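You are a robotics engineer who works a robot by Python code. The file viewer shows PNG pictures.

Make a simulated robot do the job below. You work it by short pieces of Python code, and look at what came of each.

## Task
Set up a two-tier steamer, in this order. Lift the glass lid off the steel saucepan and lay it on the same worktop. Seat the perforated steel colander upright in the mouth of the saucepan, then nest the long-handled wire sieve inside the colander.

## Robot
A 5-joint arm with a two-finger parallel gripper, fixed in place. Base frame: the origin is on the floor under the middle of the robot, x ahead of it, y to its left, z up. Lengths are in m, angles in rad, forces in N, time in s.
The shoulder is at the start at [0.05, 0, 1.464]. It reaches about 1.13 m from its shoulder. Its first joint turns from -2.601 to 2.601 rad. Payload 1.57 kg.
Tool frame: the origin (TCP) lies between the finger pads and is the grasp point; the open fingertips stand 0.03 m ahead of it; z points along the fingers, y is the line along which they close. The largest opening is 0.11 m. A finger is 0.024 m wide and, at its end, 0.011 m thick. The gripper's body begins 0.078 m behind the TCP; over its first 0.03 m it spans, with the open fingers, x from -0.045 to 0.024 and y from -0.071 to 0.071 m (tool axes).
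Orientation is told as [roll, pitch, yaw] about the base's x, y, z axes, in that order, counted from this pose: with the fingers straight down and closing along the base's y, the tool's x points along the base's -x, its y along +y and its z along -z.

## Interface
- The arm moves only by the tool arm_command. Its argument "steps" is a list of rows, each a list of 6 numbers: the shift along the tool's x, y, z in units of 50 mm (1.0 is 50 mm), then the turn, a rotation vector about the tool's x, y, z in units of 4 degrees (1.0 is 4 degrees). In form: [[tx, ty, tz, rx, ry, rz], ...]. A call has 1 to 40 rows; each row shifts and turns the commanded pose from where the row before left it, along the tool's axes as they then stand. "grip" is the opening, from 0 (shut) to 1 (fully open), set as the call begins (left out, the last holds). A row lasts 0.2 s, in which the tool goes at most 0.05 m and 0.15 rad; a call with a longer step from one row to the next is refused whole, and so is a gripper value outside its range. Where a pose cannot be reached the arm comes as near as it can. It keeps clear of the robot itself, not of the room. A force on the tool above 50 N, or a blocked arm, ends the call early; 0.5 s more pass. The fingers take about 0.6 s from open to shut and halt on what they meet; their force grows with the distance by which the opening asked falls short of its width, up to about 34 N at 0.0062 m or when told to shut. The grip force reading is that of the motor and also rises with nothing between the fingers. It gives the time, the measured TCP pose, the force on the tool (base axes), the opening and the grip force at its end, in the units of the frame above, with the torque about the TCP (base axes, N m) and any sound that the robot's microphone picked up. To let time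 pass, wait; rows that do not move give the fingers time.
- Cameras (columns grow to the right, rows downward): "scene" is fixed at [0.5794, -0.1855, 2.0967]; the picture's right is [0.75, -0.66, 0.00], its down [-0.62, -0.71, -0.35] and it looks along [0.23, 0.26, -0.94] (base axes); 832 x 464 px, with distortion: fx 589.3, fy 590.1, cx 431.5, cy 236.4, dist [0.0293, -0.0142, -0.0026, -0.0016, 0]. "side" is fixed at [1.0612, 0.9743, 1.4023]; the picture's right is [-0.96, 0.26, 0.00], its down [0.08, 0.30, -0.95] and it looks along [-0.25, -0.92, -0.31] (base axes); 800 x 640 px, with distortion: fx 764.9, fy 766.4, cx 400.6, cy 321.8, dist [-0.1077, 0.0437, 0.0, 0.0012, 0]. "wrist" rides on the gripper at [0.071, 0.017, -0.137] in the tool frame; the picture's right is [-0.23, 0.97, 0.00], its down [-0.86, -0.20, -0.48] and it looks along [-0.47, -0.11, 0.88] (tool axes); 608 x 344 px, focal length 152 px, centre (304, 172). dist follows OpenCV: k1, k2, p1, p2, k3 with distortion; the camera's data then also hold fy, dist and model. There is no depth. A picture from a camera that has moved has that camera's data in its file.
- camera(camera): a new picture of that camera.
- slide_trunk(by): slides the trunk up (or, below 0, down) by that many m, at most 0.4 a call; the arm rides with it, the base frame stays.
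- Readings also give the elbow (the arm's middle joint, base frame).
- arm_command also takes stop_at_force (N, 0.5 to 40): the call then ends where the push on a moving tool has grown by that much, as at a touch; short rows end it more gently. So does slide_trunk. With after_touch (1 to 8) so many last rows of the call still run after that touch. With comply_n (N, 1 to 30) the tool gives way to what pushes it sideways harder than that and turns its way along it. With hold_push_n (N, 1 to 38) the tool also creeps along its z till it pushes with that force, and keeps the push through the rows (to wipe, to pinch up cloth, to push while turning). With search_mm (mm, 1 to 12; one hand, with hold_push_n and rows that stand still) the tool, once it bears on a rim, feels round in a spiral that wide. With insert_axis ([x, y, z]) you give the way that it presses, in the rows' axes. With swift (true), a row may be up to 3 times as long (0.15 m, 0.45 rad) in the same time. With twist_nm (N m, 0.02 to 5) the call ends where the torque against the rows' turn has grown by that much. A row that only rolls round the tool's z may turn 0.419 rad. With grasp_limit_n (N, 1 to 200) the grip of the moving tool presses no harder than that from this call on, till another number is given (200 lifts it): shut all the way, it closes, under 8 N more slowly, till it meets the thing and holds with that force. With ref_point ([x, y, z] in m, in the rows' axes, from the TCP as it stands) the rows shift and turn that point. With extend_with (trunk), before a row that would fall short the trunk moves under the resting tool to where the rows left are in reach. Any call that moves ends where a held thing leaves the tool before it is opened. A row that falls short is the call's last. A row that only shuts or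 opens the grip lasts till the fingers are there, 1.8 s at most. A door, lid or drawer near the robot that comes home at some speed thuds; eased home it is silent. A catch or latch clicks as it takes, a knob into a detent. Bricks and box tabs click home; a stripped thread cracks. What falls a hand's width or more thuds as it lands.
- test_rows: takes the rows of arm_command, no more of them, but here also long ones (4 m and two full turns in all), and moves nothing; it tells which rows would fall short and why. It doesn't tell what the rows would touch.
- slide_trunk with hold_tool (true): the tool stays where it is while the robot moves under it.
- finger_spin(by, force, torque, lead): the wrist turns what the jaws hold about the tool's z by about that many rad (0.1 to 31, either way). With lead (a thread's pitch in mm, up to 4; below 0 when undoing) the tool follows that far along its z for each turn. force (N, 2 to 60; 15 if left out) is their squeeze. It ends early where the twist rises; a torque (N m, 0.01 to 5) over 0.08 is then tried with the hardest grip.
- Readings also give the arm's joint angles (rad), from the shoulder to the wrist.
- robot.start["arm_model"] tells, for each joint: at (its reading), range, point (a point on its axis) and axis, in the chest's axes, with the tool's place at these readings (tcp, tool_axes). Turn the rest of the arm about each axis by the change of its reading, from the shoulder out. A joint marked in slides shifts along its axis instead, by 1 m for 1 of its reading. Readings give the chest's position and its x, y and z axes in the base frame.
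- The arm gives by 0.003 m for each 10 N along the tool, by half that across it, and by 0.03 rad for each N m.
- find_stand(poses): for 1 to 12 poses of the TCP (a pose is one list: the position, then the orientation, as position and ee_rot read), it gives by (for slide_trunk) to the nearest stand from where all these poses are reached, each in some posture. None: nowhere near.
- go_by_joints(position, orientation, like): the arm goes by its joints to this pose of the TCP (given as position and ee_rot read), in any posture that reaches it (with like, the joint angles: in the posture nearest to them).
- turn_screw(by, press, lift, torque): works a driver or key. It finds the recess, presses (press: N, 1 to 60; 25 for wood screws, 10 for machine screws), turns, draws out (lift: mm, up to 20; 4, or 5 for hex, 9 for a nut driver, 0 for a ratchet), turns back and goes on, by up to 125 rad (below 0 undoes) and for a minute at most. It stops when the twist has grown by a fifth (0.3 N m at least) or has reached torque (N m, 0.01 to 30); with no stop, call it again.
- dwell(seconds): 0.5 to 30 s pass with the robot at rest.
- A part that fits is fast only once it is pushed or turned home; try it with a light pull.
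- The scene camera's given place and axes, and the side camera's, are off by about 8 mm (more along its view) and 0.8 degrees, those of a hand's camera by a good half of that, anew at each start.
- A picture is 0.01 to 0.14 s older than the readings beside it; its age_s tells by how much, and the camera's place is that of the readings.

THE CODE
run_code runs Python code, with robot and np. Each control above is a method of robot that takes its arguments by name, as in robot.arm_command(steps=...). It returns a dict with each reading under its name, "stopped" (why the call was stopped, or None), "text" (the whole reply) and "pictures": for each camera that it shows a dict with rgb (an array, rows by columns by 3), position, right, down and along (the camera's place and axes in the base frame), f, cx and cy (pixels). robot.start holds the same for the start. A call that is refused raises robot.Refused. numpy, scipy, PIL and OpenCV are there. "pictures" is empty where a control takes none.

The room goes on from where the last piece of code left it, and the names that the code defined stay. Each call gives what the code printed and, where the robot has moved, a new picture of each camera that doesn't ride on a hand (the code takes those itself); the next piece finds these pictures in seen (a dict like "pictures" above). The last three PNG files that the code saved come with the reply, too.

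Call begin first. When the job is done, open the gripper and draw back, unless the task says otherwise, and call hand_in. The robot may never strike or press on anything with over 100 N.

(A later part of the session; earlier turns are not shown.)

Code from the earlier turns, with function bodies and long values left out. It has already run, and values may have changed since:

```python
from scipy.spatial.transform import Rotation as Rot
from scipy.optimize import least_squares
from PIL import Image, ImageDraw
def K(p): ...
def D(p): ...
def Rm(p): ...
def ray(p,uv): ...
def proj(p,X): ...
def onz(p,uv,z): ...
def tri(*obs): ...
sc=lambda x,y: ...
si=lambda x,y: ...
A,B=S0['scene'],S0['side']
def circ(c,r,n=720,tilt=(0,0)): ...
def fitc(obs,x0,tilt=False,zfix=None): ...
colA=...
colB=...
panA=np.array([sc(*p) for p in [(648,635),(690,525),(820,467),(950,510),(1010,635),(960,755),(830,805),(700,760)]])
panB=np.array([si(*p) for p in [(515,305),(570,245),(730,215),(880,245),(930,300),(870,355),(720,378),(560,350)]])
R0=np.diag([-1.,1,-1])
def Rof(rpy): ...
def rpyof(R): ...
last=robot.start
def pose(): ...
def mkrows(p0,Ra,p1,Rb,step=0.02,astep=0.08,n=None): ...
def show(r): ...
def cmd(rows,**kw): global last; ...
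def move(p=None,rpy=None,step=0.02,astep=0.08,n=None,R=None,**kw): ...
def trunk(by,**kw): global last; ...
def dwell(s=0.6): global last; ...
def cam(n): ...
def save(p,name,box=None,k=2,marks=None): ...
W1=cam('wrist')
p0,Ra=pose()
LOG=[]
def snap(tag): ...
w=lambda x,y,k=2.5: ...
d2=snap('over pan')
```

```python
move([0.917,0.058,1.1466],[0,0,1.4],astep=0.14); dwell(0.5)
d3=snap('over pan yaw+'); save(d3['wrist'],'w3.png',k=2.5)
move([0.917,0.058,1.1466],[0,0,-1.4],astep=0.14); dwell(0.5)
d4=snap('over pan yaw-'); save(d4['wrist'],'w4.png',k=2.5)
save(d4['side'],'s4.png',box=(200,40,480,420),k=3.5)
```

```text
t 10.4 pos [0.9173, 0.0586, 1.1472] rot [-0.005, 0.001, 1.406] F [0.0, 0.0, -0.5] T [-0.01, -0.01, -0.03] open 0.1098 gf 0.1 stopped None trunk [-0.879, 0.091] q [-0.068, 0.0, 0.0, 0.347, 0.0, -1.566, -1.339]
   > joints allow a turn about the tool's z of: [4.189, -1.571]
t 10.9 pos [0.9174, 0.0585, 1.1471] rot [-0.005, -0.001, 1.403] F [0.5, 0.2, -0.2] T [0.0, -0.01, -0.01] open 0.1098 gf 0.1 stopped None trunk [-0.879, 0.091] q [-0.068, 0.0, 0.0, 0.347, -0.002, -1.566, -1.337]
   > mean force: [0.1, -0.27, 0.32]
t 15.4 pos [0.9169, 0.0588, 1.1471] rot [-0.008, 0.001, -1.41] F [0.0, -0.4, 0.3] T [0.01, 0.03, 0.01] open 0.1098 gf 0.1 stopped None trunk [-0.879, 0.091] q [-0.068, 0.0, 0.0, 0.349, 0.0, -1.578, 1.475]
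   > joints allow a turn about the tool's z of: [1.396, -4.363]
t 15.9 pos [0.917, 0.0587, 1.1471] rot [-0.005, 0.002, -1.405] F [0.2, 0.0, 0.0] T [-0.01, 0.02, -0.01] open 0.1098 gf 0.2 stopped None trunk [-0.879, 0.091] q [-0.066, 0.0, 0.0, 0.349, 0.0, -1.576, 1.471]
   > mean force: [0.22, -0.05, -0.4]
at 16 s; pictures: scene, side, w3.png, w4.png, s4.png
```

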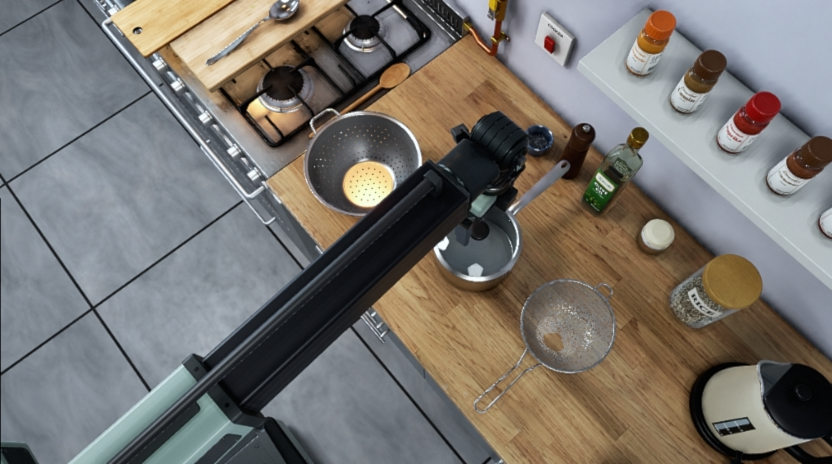

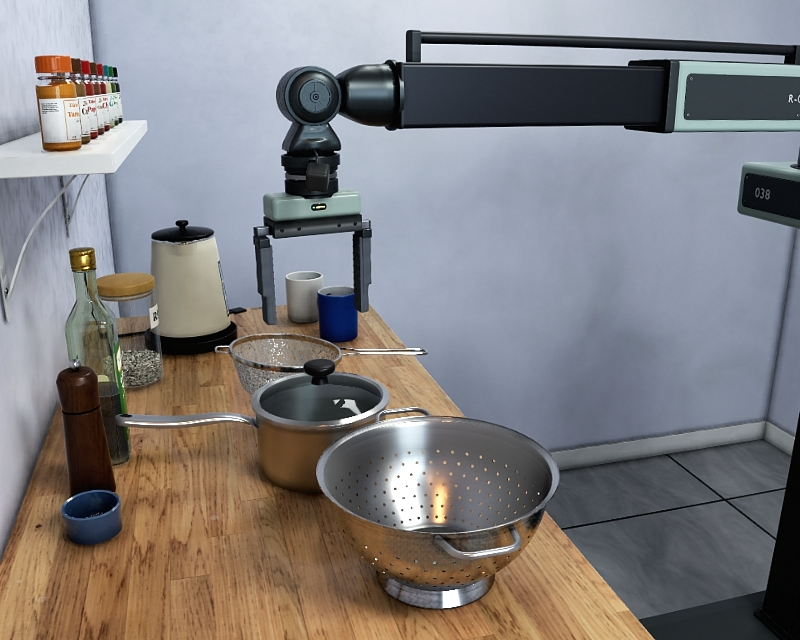

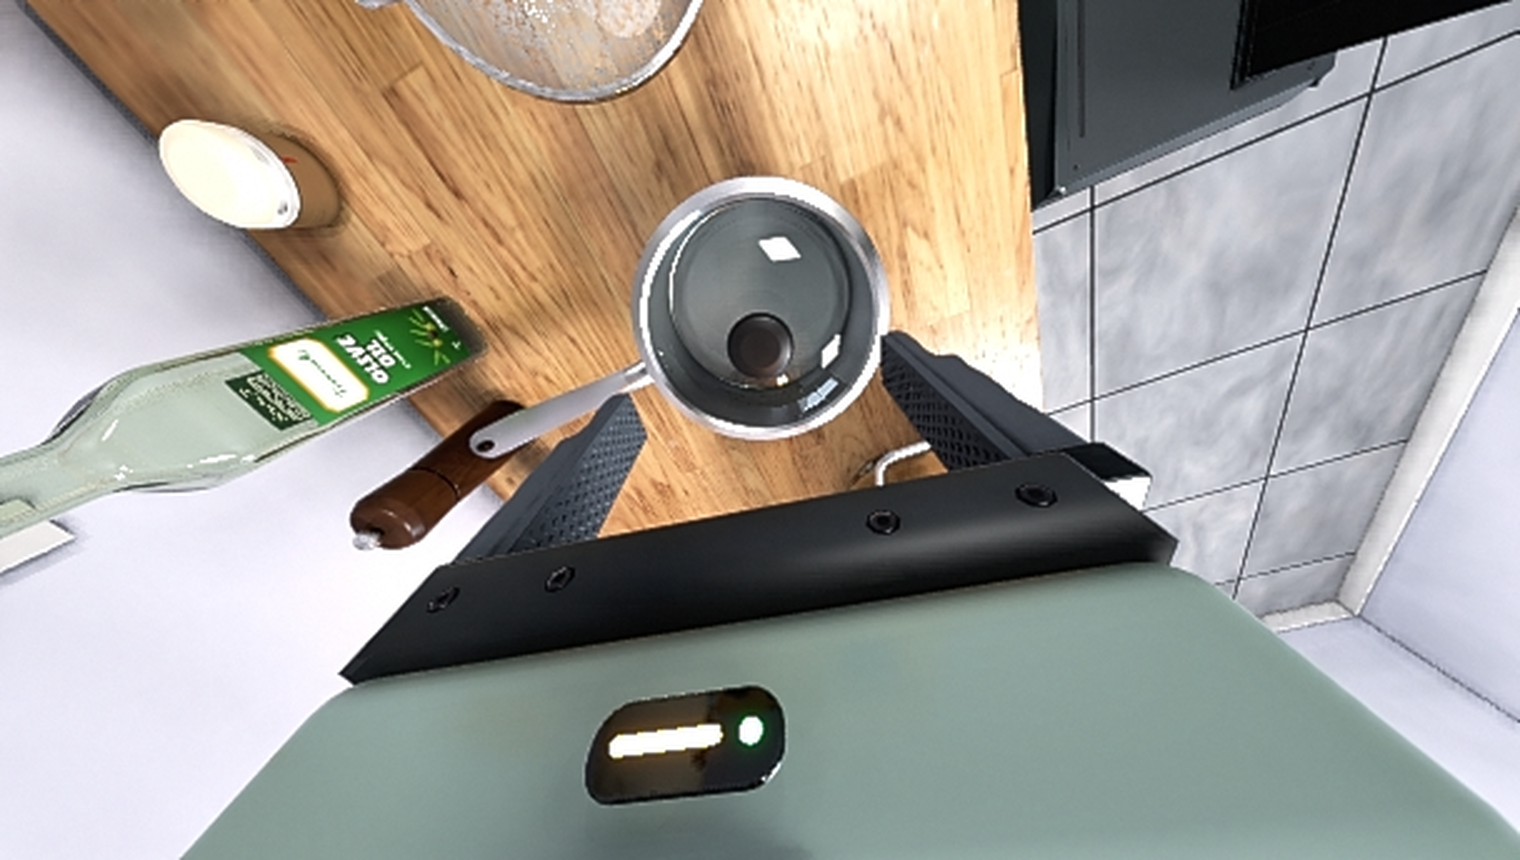

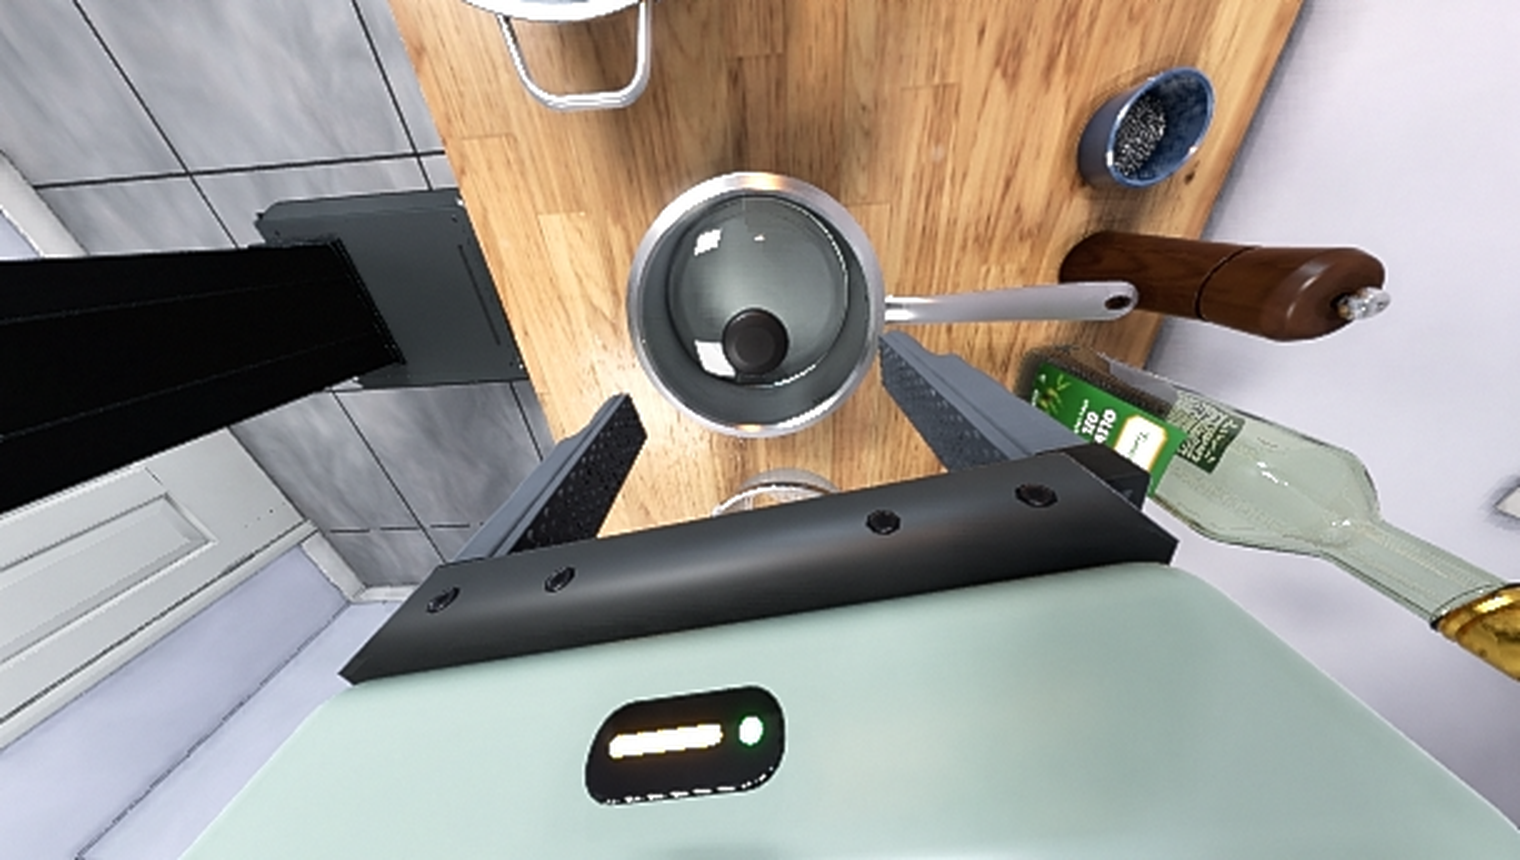

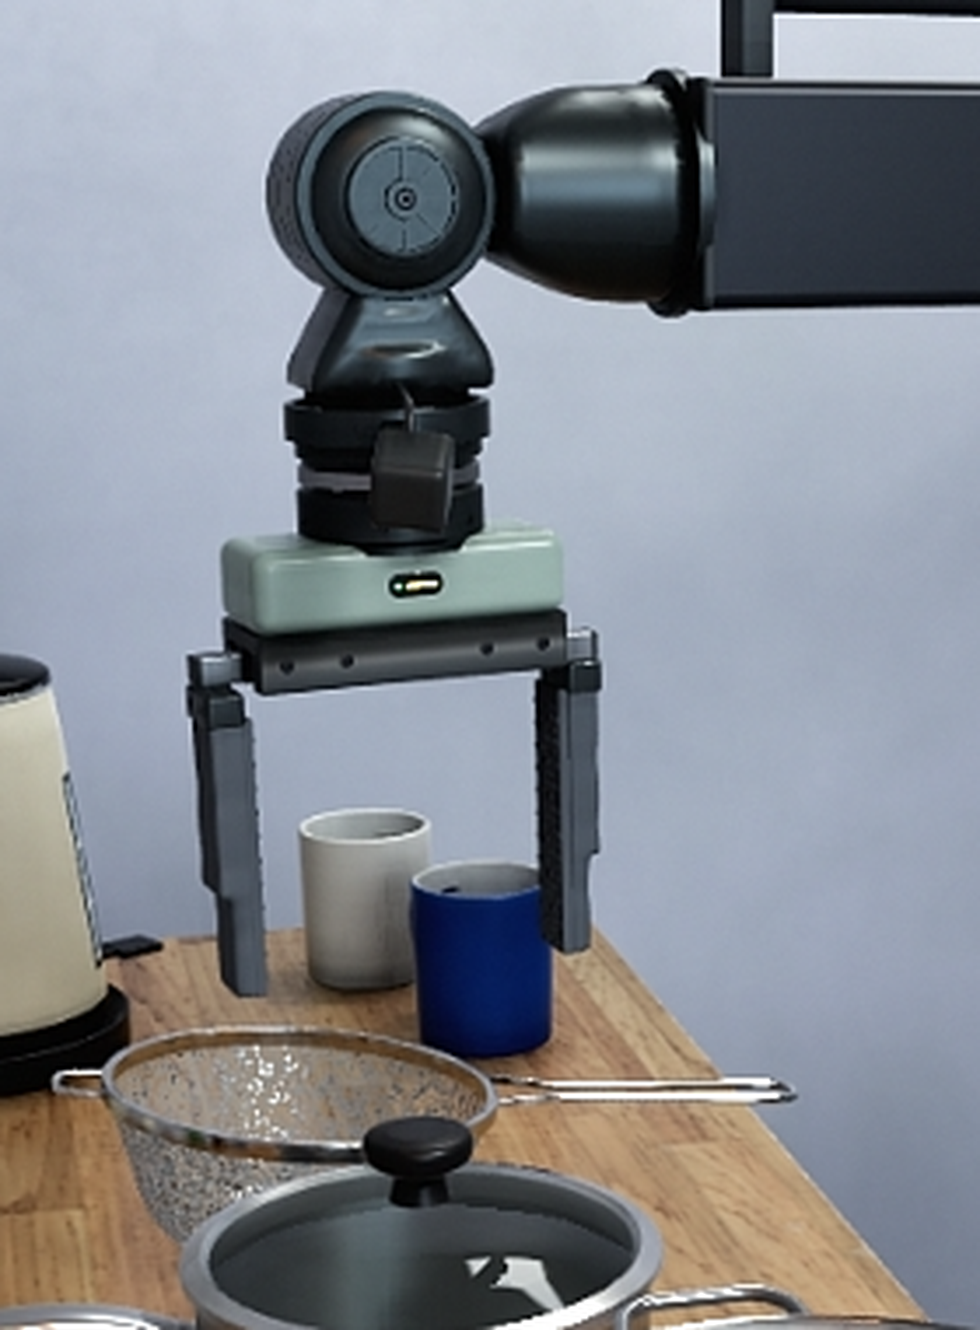

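```python
def corr(p,x):
    R=Rm(p); q=dict(p)
    q['position']=np.array(p['position'])+R.T@x[:3]
    R2=Rot.from_rotvec(x[3:6]).as_matrix()@R
    q['right'],q['down'],q['along']=R2
    return q
W2,W3,W4=d2['wrist'],d3['wrist'],d4['wrist']
s4=lambda x,y:(200+(x+.5)/3.5-.5,40+(y+.5)/3.5-.5)
PT={'knob':[('w',W1,w(1256,247)),('w',W2,w(755,338)),('w',W3,w(759,345)),('w',W4,w(755,342)),('a',A,sc(838,598)),('b',B,si(718,199))],
'hole':[('w',W3,w(486,446)),('w',W4,w(1118,301)),('a',A,sc(1176,340)),('b',B,si(136,347))],
'mill':[('w',W3,w(366,541)),('w',W4,w(1368,303)),('a',A,sc(1264,190)),('b',B,(75,365))],
'knot':[('w',W4,w(1190,179)),('a',A,sc(1182,226)),('b',B,(38,526))],
'pale':[('w',W4,w(937,153)),('a',A,sc(888,403)),('b',B,si(402,652))],
'corner':[('w',W1,w(305,184)),('b',B,(366,298))],
'stip':[('w',W1,w(860,0)),('w',W2,w(270,36)),('a',A,sc(828,1322)),('b',B,si(1040,155))],
'hook':[('w',W1,w(897,432)),('a',A,sc(1360,826)),('b',B,si(408,148))],
'colh':[('w',W2,w(952,133)),('w',W4,w(589,101)),('a',A,sc(556,528)),('b',B,si(968,331))],
}
p4,R4=d4['pose']
KN=[('b',B,s4(266,995),p4+R4@np.array([0.012,0.055,0.03])),('b',B,s4(563,953),p4+R4@np.array([0.012,-0.055,0.03]))]
p2,R2_=d2['pose']
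KN+=[('w',W2,w(630,395),p2+R2_@np.array([0.012,-0.055,0.03])),('w',W2,w(884,335),p2+R2_@np.array([0.012,0.055,0.03]))]
for k,p,uv,X in KN: print(k,uv,proj(p,X))
CI={'pan':([.916,.058,1.0,.09],[('a',A,panA),('b',B,panB),
  ('w',W2,np.array([w(*q) for q in [(625,300),(660,212),(752,168),(850,207),(886,295),(840,402),(760,435),(668,400)]])),
  ('w',W3,np.array([w(*q) for q in [(631,305),(668,216),(760,176),(855,215),(890,305),(845,410),(765,440),(670,403)]])),
  ('w',W4,np.array([w(*q) for q in [(627,305),(665,210),(755,172),(850,212),(886,300),(845,402),(757,437),(665,400)]])),
  ('w',W1,np.array([w(*q) for q in [(1074,285),(1130,175),(1265,106),(1325,165),(1260,293),(1140,350)]]))]),
 'col':([.844,.324,1.025,.12],[('a',A,colA),('b',B,colB),
  ('w',W2,np.array([w(*q) for q in [(1034,5),(1009,130),(1020,225),(1080,295),(1165,312),(1280,275),(1400,192),(1500,90)]]))])}
def cres(p,uv,P):
    q=proj(p,P); q2=np.roll(q,-1,0); d=q2-q; out=[]
    for u in uv:
        t=np.clip(((u-q)*d).sum(1)/(d*d).sum(1),0,1)
        e=u-(q+t[:,None]*d); n=np.linalg.norm(e,axis=1); i=n.argmin()
        out.append(n[i]*np.sign(d[i,0]*e[i,1]-d[i,1]*e[i,0]))
    return out
names=list(PT); cn=list(CI)
x0=np.r_[np.zeros(18),np.concatenate([tri(*[(p,uv) for _,p,uv in PT[n]])[0] for n in names]),np.concatenate([CI[n][0] for n in cn])]
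ix={'a':0,'b':6,'w':12}
def f(x):
    C=lambda k,p:corr(p,x[ix[k]:ix[k]+6])
    o=[]
    for i,n in enumerate(names):
        X=x[18+3*i:21+3*i]
        for k,p,uv in PT[n]: o+=list((proj(C(k,p),X)[0]-uv)/0.8)
    for k,p,uv,X in KN: o+=list((proj(C(k,p),X)[0]-uv)/1.2)
    j=18+3*len(names)
    for i,n in enumerate(cn):
        c=x[j+4*i:j+4*i+4]; P=circ(c[:3],c[3],180)
        for k,p,uv in CI[n][1]: o+=[v/1.0 for v in cres(C(k,p),uv,P)]
    o+=list(x[:18]/np.array([.006,.006,.01,.01,.01,.01]*2+[.003,.003,.005,.006,.006,.006]))
    return np.array(o)
r=least_squares(f,x0,x_scale=0.01,loss='soft_l1')
x=r.x; CX={'scene':x[:6],'side':x[6:12],'wrist':x[12:18]}
print(CX,np.sqrt((r.fun**2).mean()))
for i,n in enumerate(names): print(n,x[18+3*i:21+3*i])
print(x[18+3*len(names):].reshape(-1,4)); print(np.round(r.fun[:76],1))
```

```text
b (275.6428571428571, 323.92857142857144) [[280.8106 319.1691]]
b (360.5, 311.92857142857144) [[364.1224 307.6798]]
w (251.7, 157.7) [[256.1761 160.6276]]
w (353.3, 133.7) [[348.9732 140.1193]]
{'scene': array([ 0.001 ,  0.0011, -0.0075, -0.0055,  0.0005, -0.0046]), 'side': array([ 0.0002, -0.0025,  0.0085, -0.0034, -0.0041,  0.0043]), 'wrist': array([ 0.0017,  0.0033,  0.0118,  0.0031, -0.0021, -0.0075])} 0.7310532475909276
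knob [0.9143 0.0607 1.0496]
hole [1.1586 0.0599 1.0064]
mill [1.2087 0.0702 1.0832]
knot [1.2652 0.1307 0.9088]
pale [1.0618 0.1607 0.9102]
corner [ 0.6794 -0.7075  0.9083]
stip [ 0.6953 -0.1804  0.9639]
hook [ 1.0395 -0.1829  0.9982]
colh [0.8401 0.1815 1.0325]
[[0.914  0.0602 1.0064 0.0893]
 [0.8429 0.3271 1.0349 0.1191]]
[-1.2  0.7  0.1  0.2  1.1  1.8  1.1  0.6 -0.7  0.2  1.2 -0.3 -0.1  0.1
  0.7  0.7 -0.1 -0.2  0.6  0.6  0.6  0.2 -0.3 -0.3  0.   0.9 -1.2 -1.5
 -0.1 -0.1 -0.1  0.1 -0.1 -0.1  0.9  0.4  0.3 -0.5  1.   0.2 -0.  -0.2
 -0.3  0.  -0.5  0.1  0.1 -0.3  0.7 -0.9  0.5  0.   1.6 -0.4  0.1  1.2
 -0.6 -0.1 -0.1 -0.2 -0.3 -0.4 -0.1  1.3 -1.5  0.   0.6 -0.5  0.1  0.
 -0.7 -0.8 -2.7  0.   0.5  0.2]
at 16 s; pictures: none, as the robot has not moved
```

```python
def C(p,n): return corr(p,CX[n])
move([0.9142,0.0603,pose()[0][2]],[0,0,-1.4],n=3,grip=0.65)
trunk(-0.05)
trunk(1.070-pose()[0][2],stop_at_force=4)
d5=snap('at knob'); save(d5['wrist'],'w.png',k=2.5); save(d5['side'],'s.png',box=(240,290,400,440),k=6)
```

```text
t 17.0 pos [0.9136, 0.0607, 1.1465] rot [0.001, 0.003, -1.398] F [-0.6, 0.2, 0.4] T [0.03, -0.03, 0.02] open 0.072 gf 0.1 stopped None trunk [-0.879, 0.091] q [-0.068, 0.0, 0.0, 0.344, 0.002, -1.569, 1.466]
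   > joints allow a turn about the tool's z of: [1.396, -4.363]
t 18.2 pos [0.9128, 0.0594, 1.0951] rot [0.001, 0.003, -1.398] F [0.5, -0.8, 0.1] T [0.01, 0.0, -0.01] open 0.072 gf 0.0 stopped None trunk [-0.829, 0.141] q [-0.068, 0.0, 0.0, 0.346, 0.002, -1.569, 1.466]
t 20.2 pos [0.9138, 0.0594, 1.0715] rot [0.001, 0.003, -1.398] F [0.6, -0.1, -0.4] T [-0.02, 0.02, 0.0] open 0.072 gf 0.2 stopped None trunk [-0.804, 0.166] q [-0.068, 0.0, 0.0, 0.346, 0.002, -1.569, 1.466]
at 20 s; pictures: scene, side, w.png, s.png
```

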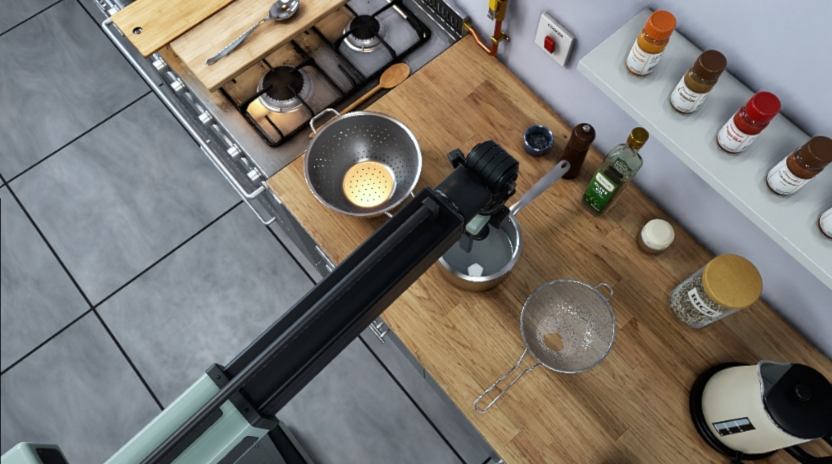

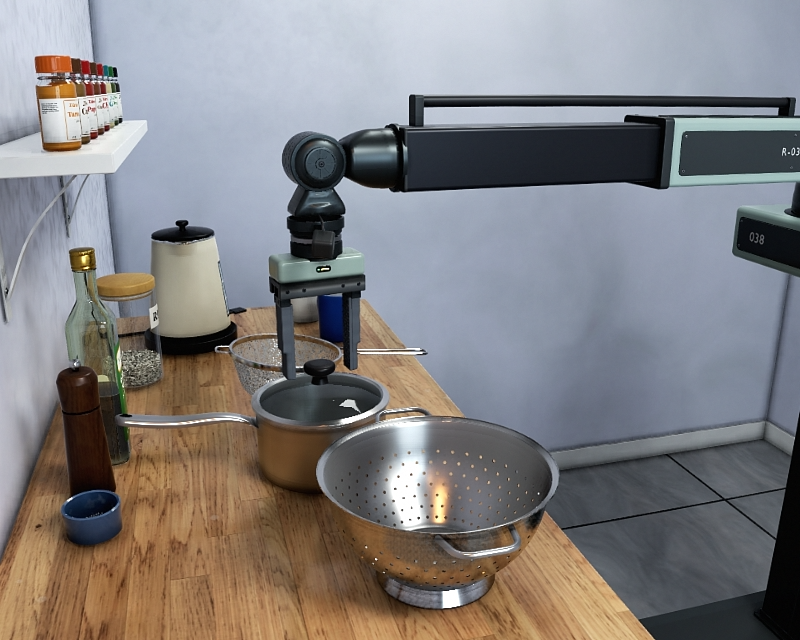

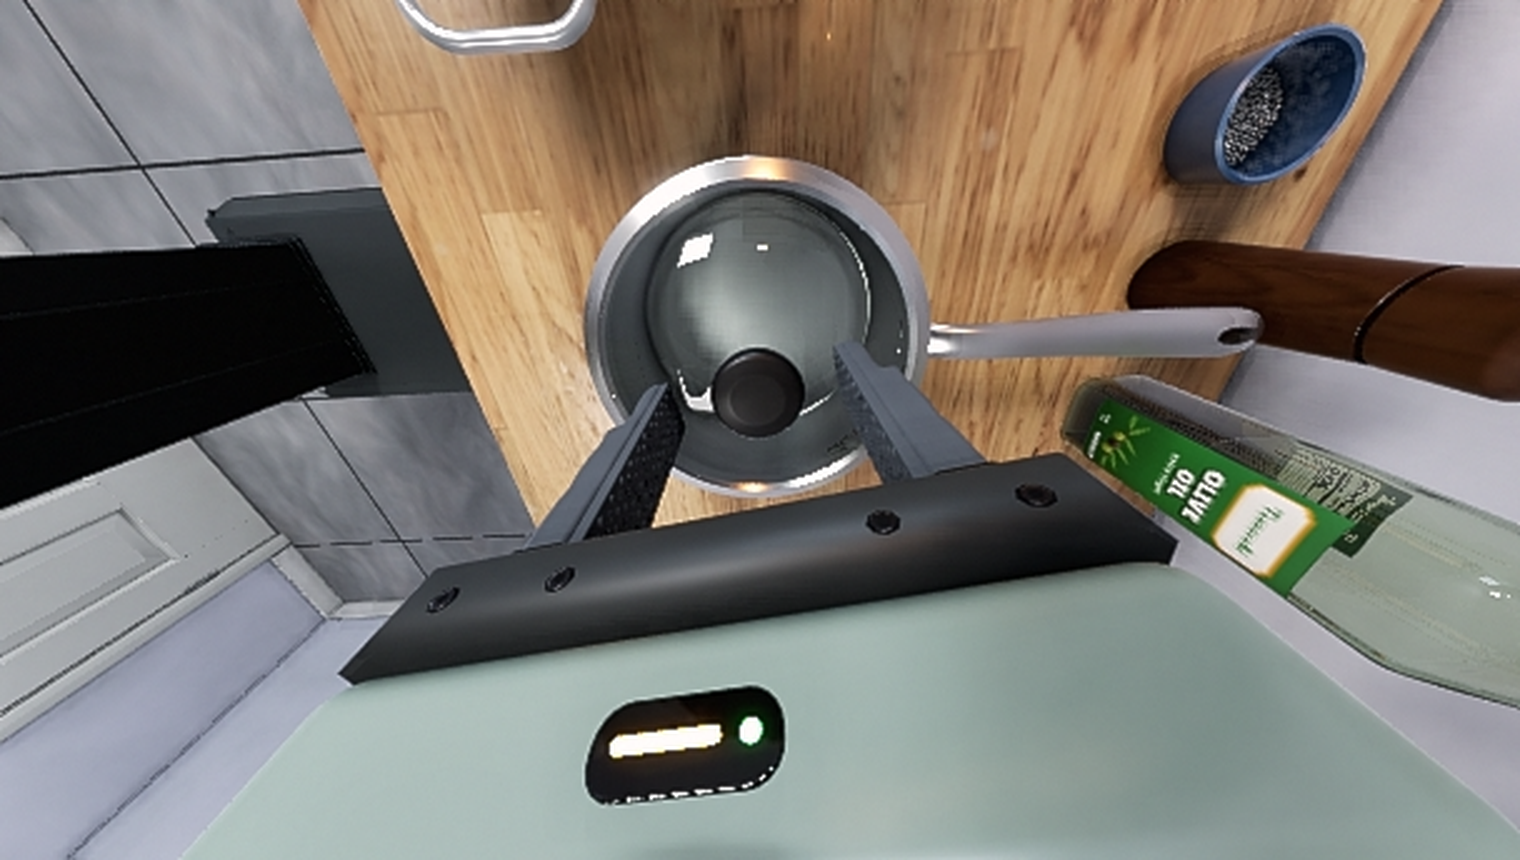

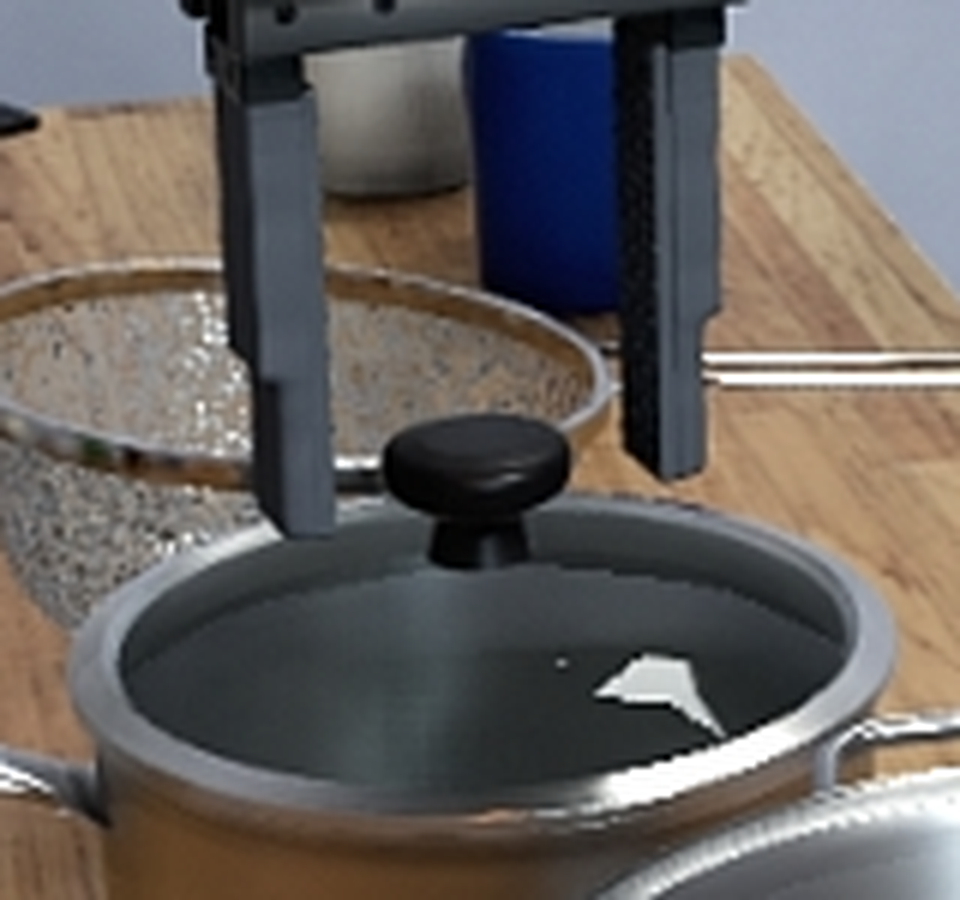

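```python
trunk(-0.009,stop_at_force=4)
cmd([[0]*6]*6,grip=0.0,grasp_limit_n=25)
cmd([[0]*6]*4)
zg=pose()[0][2]
trunk(0.02,stop_at_force=12)
dwell(0.6)
d6=snap('lid lifted'); save(d6['side'],'s.png',box=(240,290,400,440),k=6)
```

```text
t 21.6 pos [0.9135, 0.0594, 1.0621] rot [0.001, 0.003, -1.398] F [-0.1, -0.6, 0.6] T [0.0, 0.03, -0.04] open 0.072 gf 0.0 stopped None trunk [-0.795, 0.175] q [-0.068, 0.0, 0.0, 0.346, 0.002, -1.569, 1.466]
t 24.6 pos [0.9132, 0.0599, 1.0615] rot [0.003, 0.003, -1.398] F [-0.3, -0.9, -0.1] T [0.04, -0.12, 0.0] open 0.0402 gf 22.2 stopped None trunk [-0.795, 0.175] q [-0.068, 0.0, 0.0, 0.344, 0.002, -1.567, 1.466]
   > mean force: [-0.04, 0.06, 0.17]
   > joints allow a turn about the tool's z of: [1.396, -4.363]
t 25.5 pos [0.9132, 0.0599, 1.0615] rot [0.003, 0.003, -1.398] F [-0.6, -0.6, 0.1] T [-0.02, 0.06, 0.0] open 0.0402 gf 23.3 stopped None trunk [-0.795, 0.175] q [-0.068, 0.0, 0.0, 0.344, 0.002, -1.567, 1.466]
   > mean force: [-0.27, -0.32, -0.24]
   > joints allow a turn about the tool's z of: [1.396, -4.363]
t 27.2 pos [0.9139, 0.06, 1.0815] rot [0.003, 0.003, -1.398] F [-0.1, -0.3, -3.1] T [-0.05, 0.01, 0.02] open 0.0402 gf 22.6 stopped None trunk [-0.815, 0.155] q [-0.068, 0.0, 0.0, 0.346, 0.002, -1.567, 1.466]
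t 27.8 pos [0.9139, 0.0599, 1.0813] rot [0.003, 0.003, -1.398] F [-1.0, -0.2, -1.7] T [0.01, 0.01, -0.01] open 0.0402 gf 22.1 stopped None trunk [-0.815, 0.155] q [-0.068, 0.0, 0.0, 0.346, 0.002, -1.567, 1.466]
   > mean force: [-0.24, -0.08, -2.64]
at 28 s; pictures: scene, side, s.png
```

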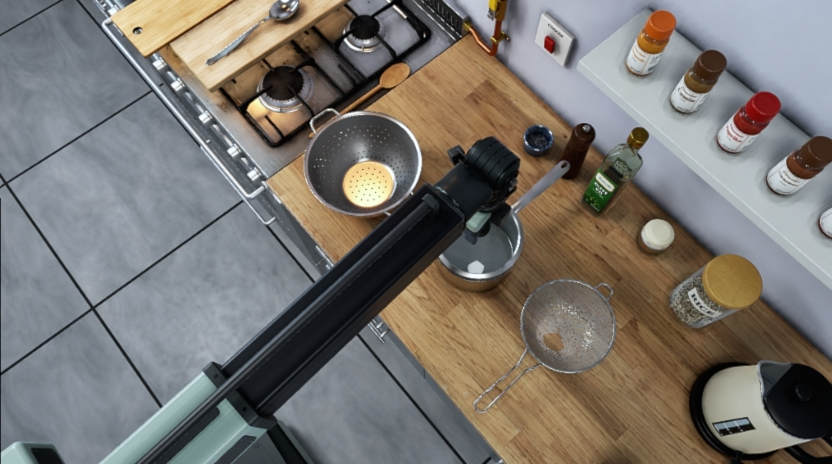

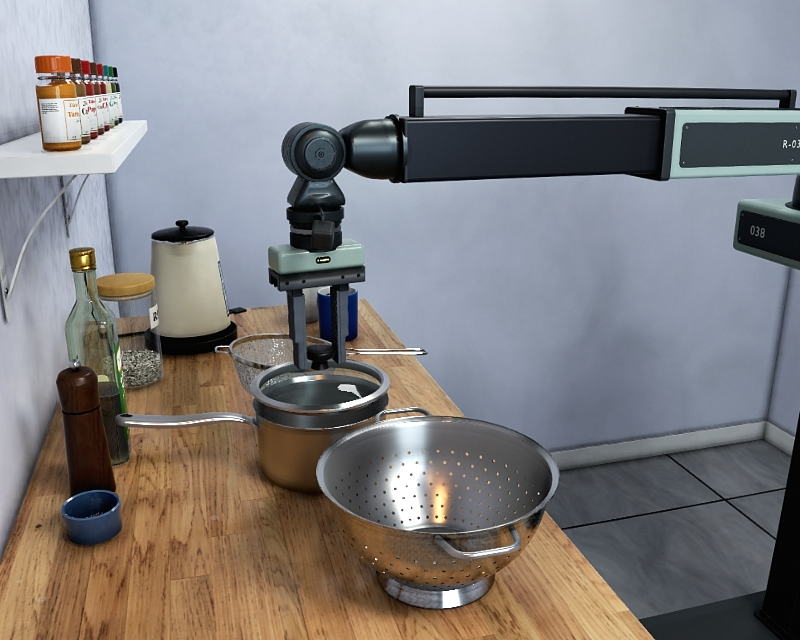

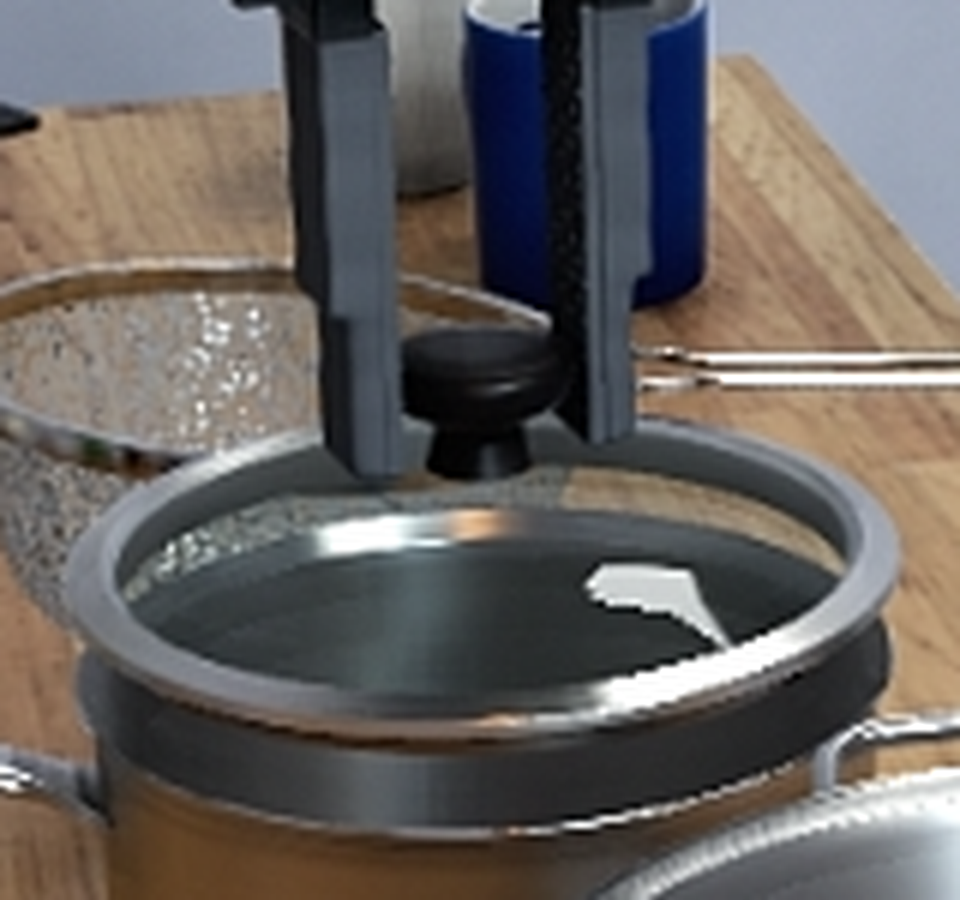

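```python
trunk(0.055)
move([0.785,-0.313,pose()[0][2]],[0,0,-1.4],step=0.018)
dwell(0.5)
d7=snap('lid above spot')
Wc=C(d7['wrist'],'wrist')
pp=pose()[0]
save(Wc,'w.png',k=2.5,marks=[(circ([pp[0],pp[1],0.912],0.09,90),'red')])
W1c=C(W1,'wrist')
save(W1c,'w1.png',k=2.5,marks=[(circ([pp[0],pp[1],0.912],0.09,90),'red'),(circ([pp[0],pp[1],0.99],0.09,90),'lime')])
```

```text
t 28.9 pos [0.9144, 0.0589, 1.1371] rot [0.003, 0.003, -1.398] F [-0.3, -0.2, -3.0] T [0.0, 0.01, -0.01] open 0.0402 gf 22.5 stopped None trunk [-0.87, 0.1] q [-0.068, 0.0, 0.0, 0.346, 0.002, -1.567, 1.466]
t 33.6 pos [0.7836, -0.3131, 1.1364] rot [-0.002, -0.002, -1.397] F [0.2, 0.2, -3.0] T [0.01, 0.02, 0.0] open 0.0402 gf 22.7 stopped None trunk [-0.87, 0.1] q [0.403, 0.0, 0.0, 0.278, -0.002, -1.571, 0.993]
   > joints allow a turn about the tool's z of: [1.92, -4.014]
t 34.1 pos [0.7838, -0.3126, 1.1363] rot [-0.004, -0.002, -1.399] F [0.7, 0.6, -2.7] T [0.01, 0.03, -0.01] open 0.0402 gf 22.8 stopped None trunk [-0.87, 0.1] q [0.401, 0.0, 0.0, 0.278, -0.003, -1.571, 0.995]
   > mean force: [0.27, -0.17, -2.84]
at 34 s; pictures: scene, side, w.png, w1.png
```

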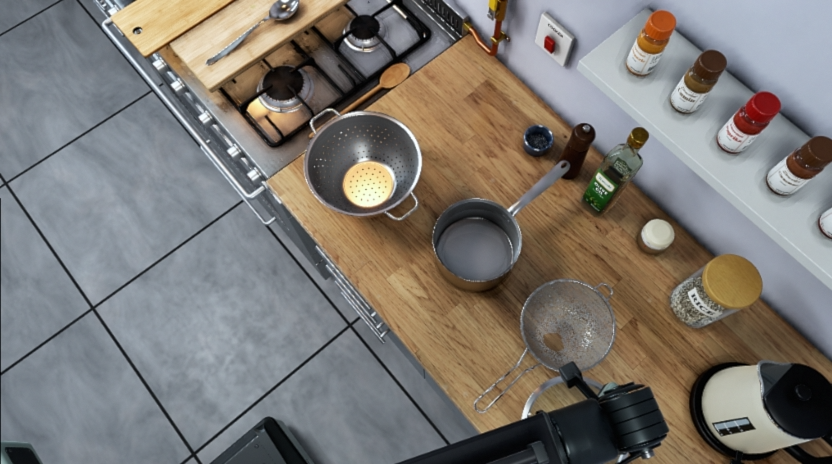

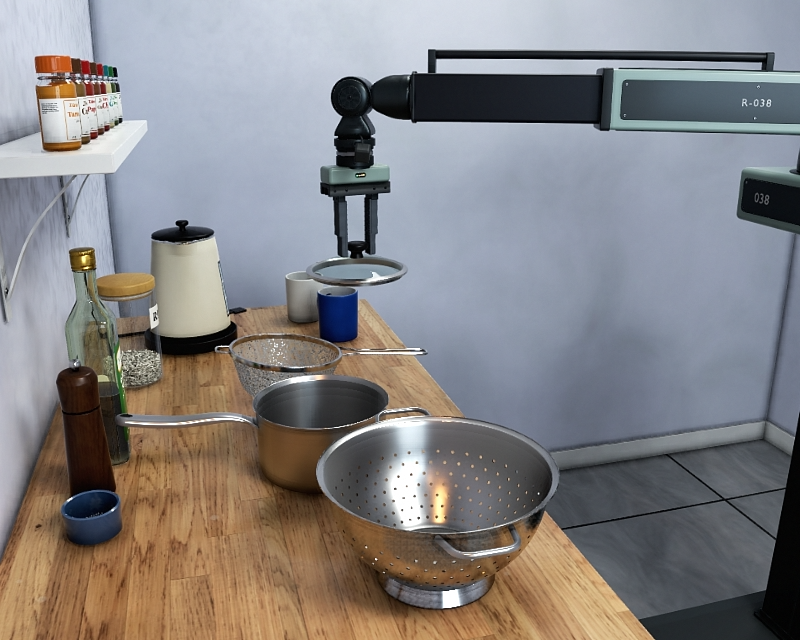

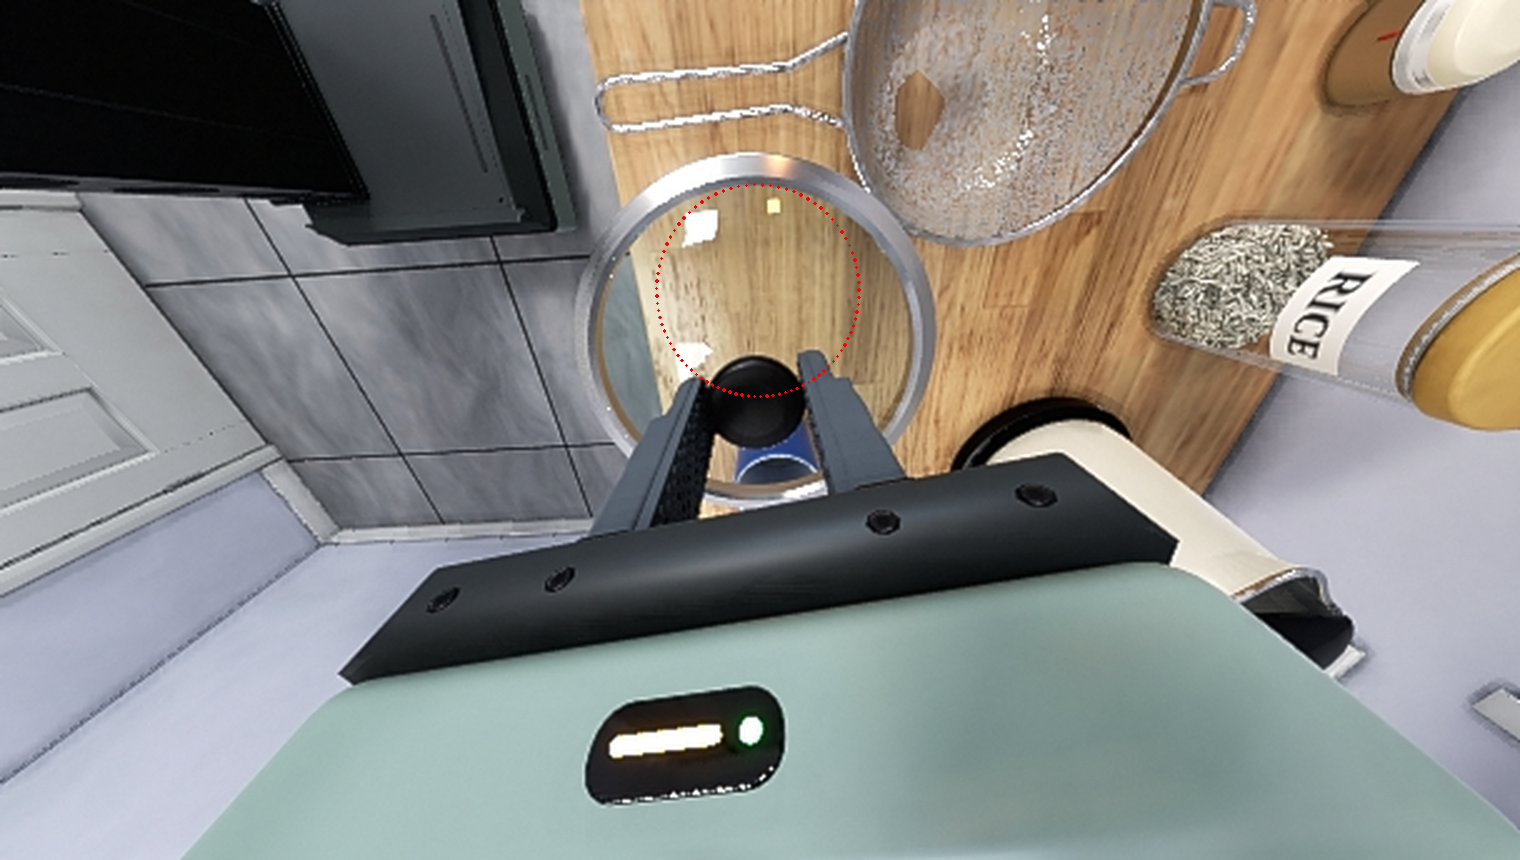

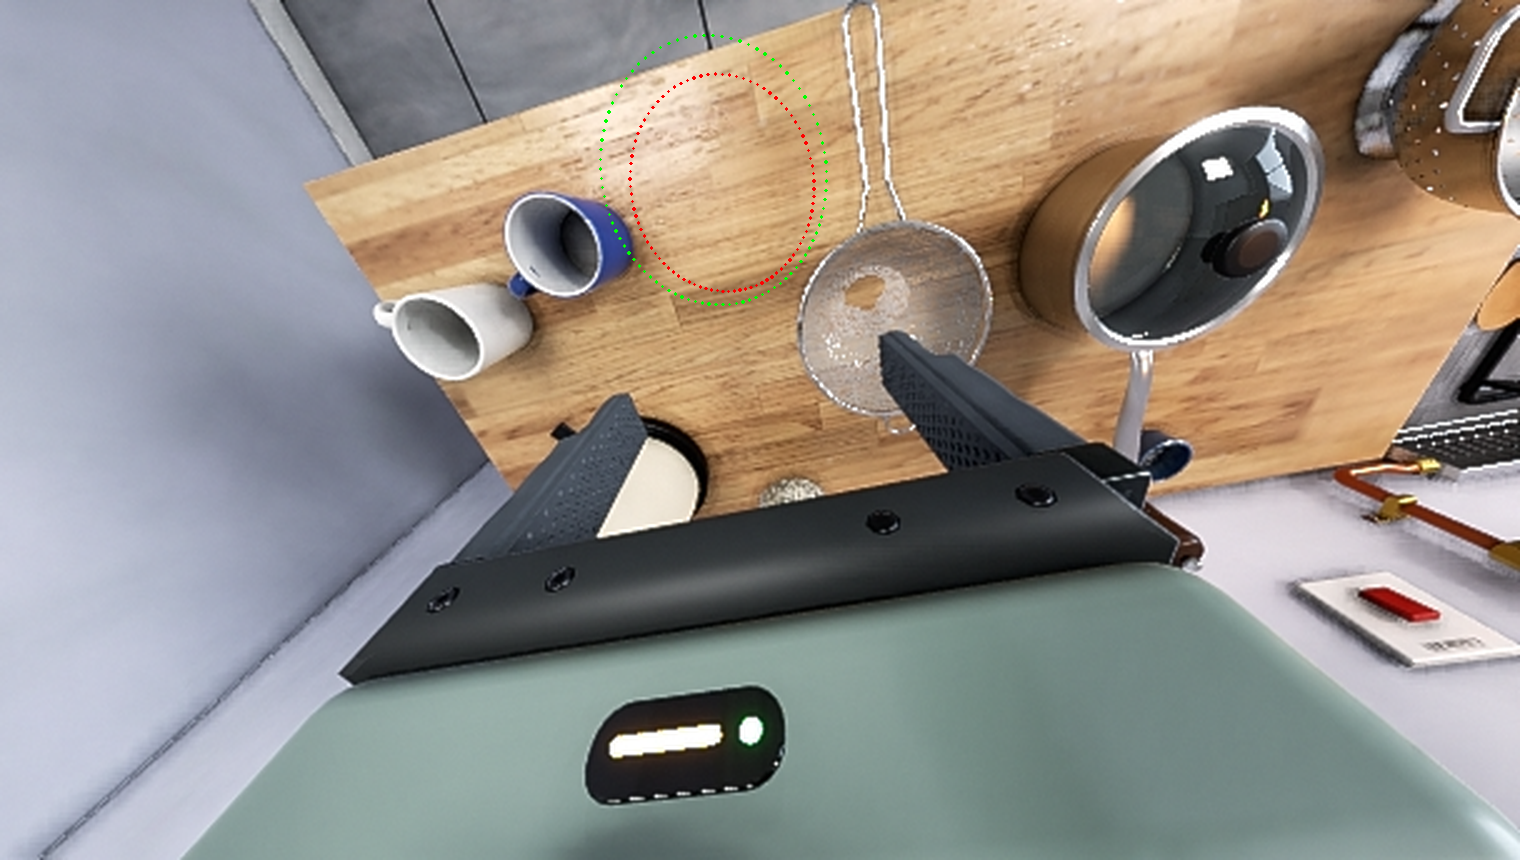

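```python
move([0.7825,-0.311,pose()[0][2]],[0,0,-1.4],n=2)
trunk(-0.05)
r=trunk(-0.085,stop_at_force=2.5)
if not r['stopped']:
    r=trunk(-0.05,stop_at_force=3)
dwell(0.6)
d8=snap('lid down'); save(d8['wrist'],'w.png',k=2.5); save(d8['side'],'s.png',box=(260,260,460,420),k=5)
```

```text
t 34.9 pos [0.784, -0.3104, 1.1384] rot [-0.004, -0.004, -1.399] F [0.4, -0.1, -3.6] T [0.02, 0.04, -0.01] open 0.0402 gf 22.9 stopped None trunk [-0.87, 0.1] q [0.4, 0.0, 0.0, 0.276, -0.003, -1.571, 0.998]
   > joints allow a turn about the tool's z of: [1.92, -4.014]
t 36.1 pos [0.7824, -0.3109, 1.0885] rot [-0.002, -0.002, -1.399] F [0.4, 0.7, -2.3] T [-0.01, 0.03, 0.0] open 0.0402 gf 22.8 stopped None trunk [-0.82, 0.15] q [0.4, 0.0, 0.0, 0.276, -0.003, -1.571, 0.997]
t 41.8 pos [0.7827, -0.3109, 1.0023] rot [-0.004, -0.002, -1.399] F [0.0, -0.1, -2.6] T [0.0, -0.02, 0.02] open 0.0402 gf 22.4 stopped None trunk [-0.735, 0.235] q [0.401, 0.0, 0.0, 0.276, -0.003, -1.571, 0.997]
t 44.4 pos [0.7822, -0.3097, 0.9768] rot [0.001, -0.005, -1.401] F [-1.1, 0.6, -2.6] T [-0.03, -0.01, 0.01] open 0.0402 gf 20.2 stopped the force on the tool changed by as much as was asked; the commanded pose is now the measured one trunk [-0.709, 0.261] q [0.401, 0.0, 0.0, 0.276, -0.002, -1.569, 0.997]
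   > stopped: the force on the tool changed by as much as was asked; the commanded pose is now the measured one
t 45.0 pos [0.7838, -0.3103, 0.9772] rot [0.001, -0.005, -1.401] F [0.2, -0.1, -3.4] T [0.01, -0.03, 0.0] open 0.0402 gf 19.9 stopped None trunk [-0.709, 0.261] q [0.401, 0.0, 0.0, 0.276, -0.002, -1.567, 0.997]
   > mean force: [-0.03, 0.2, -2.59]
at 45 s; pictures: scene, side, w.png, s.png
```

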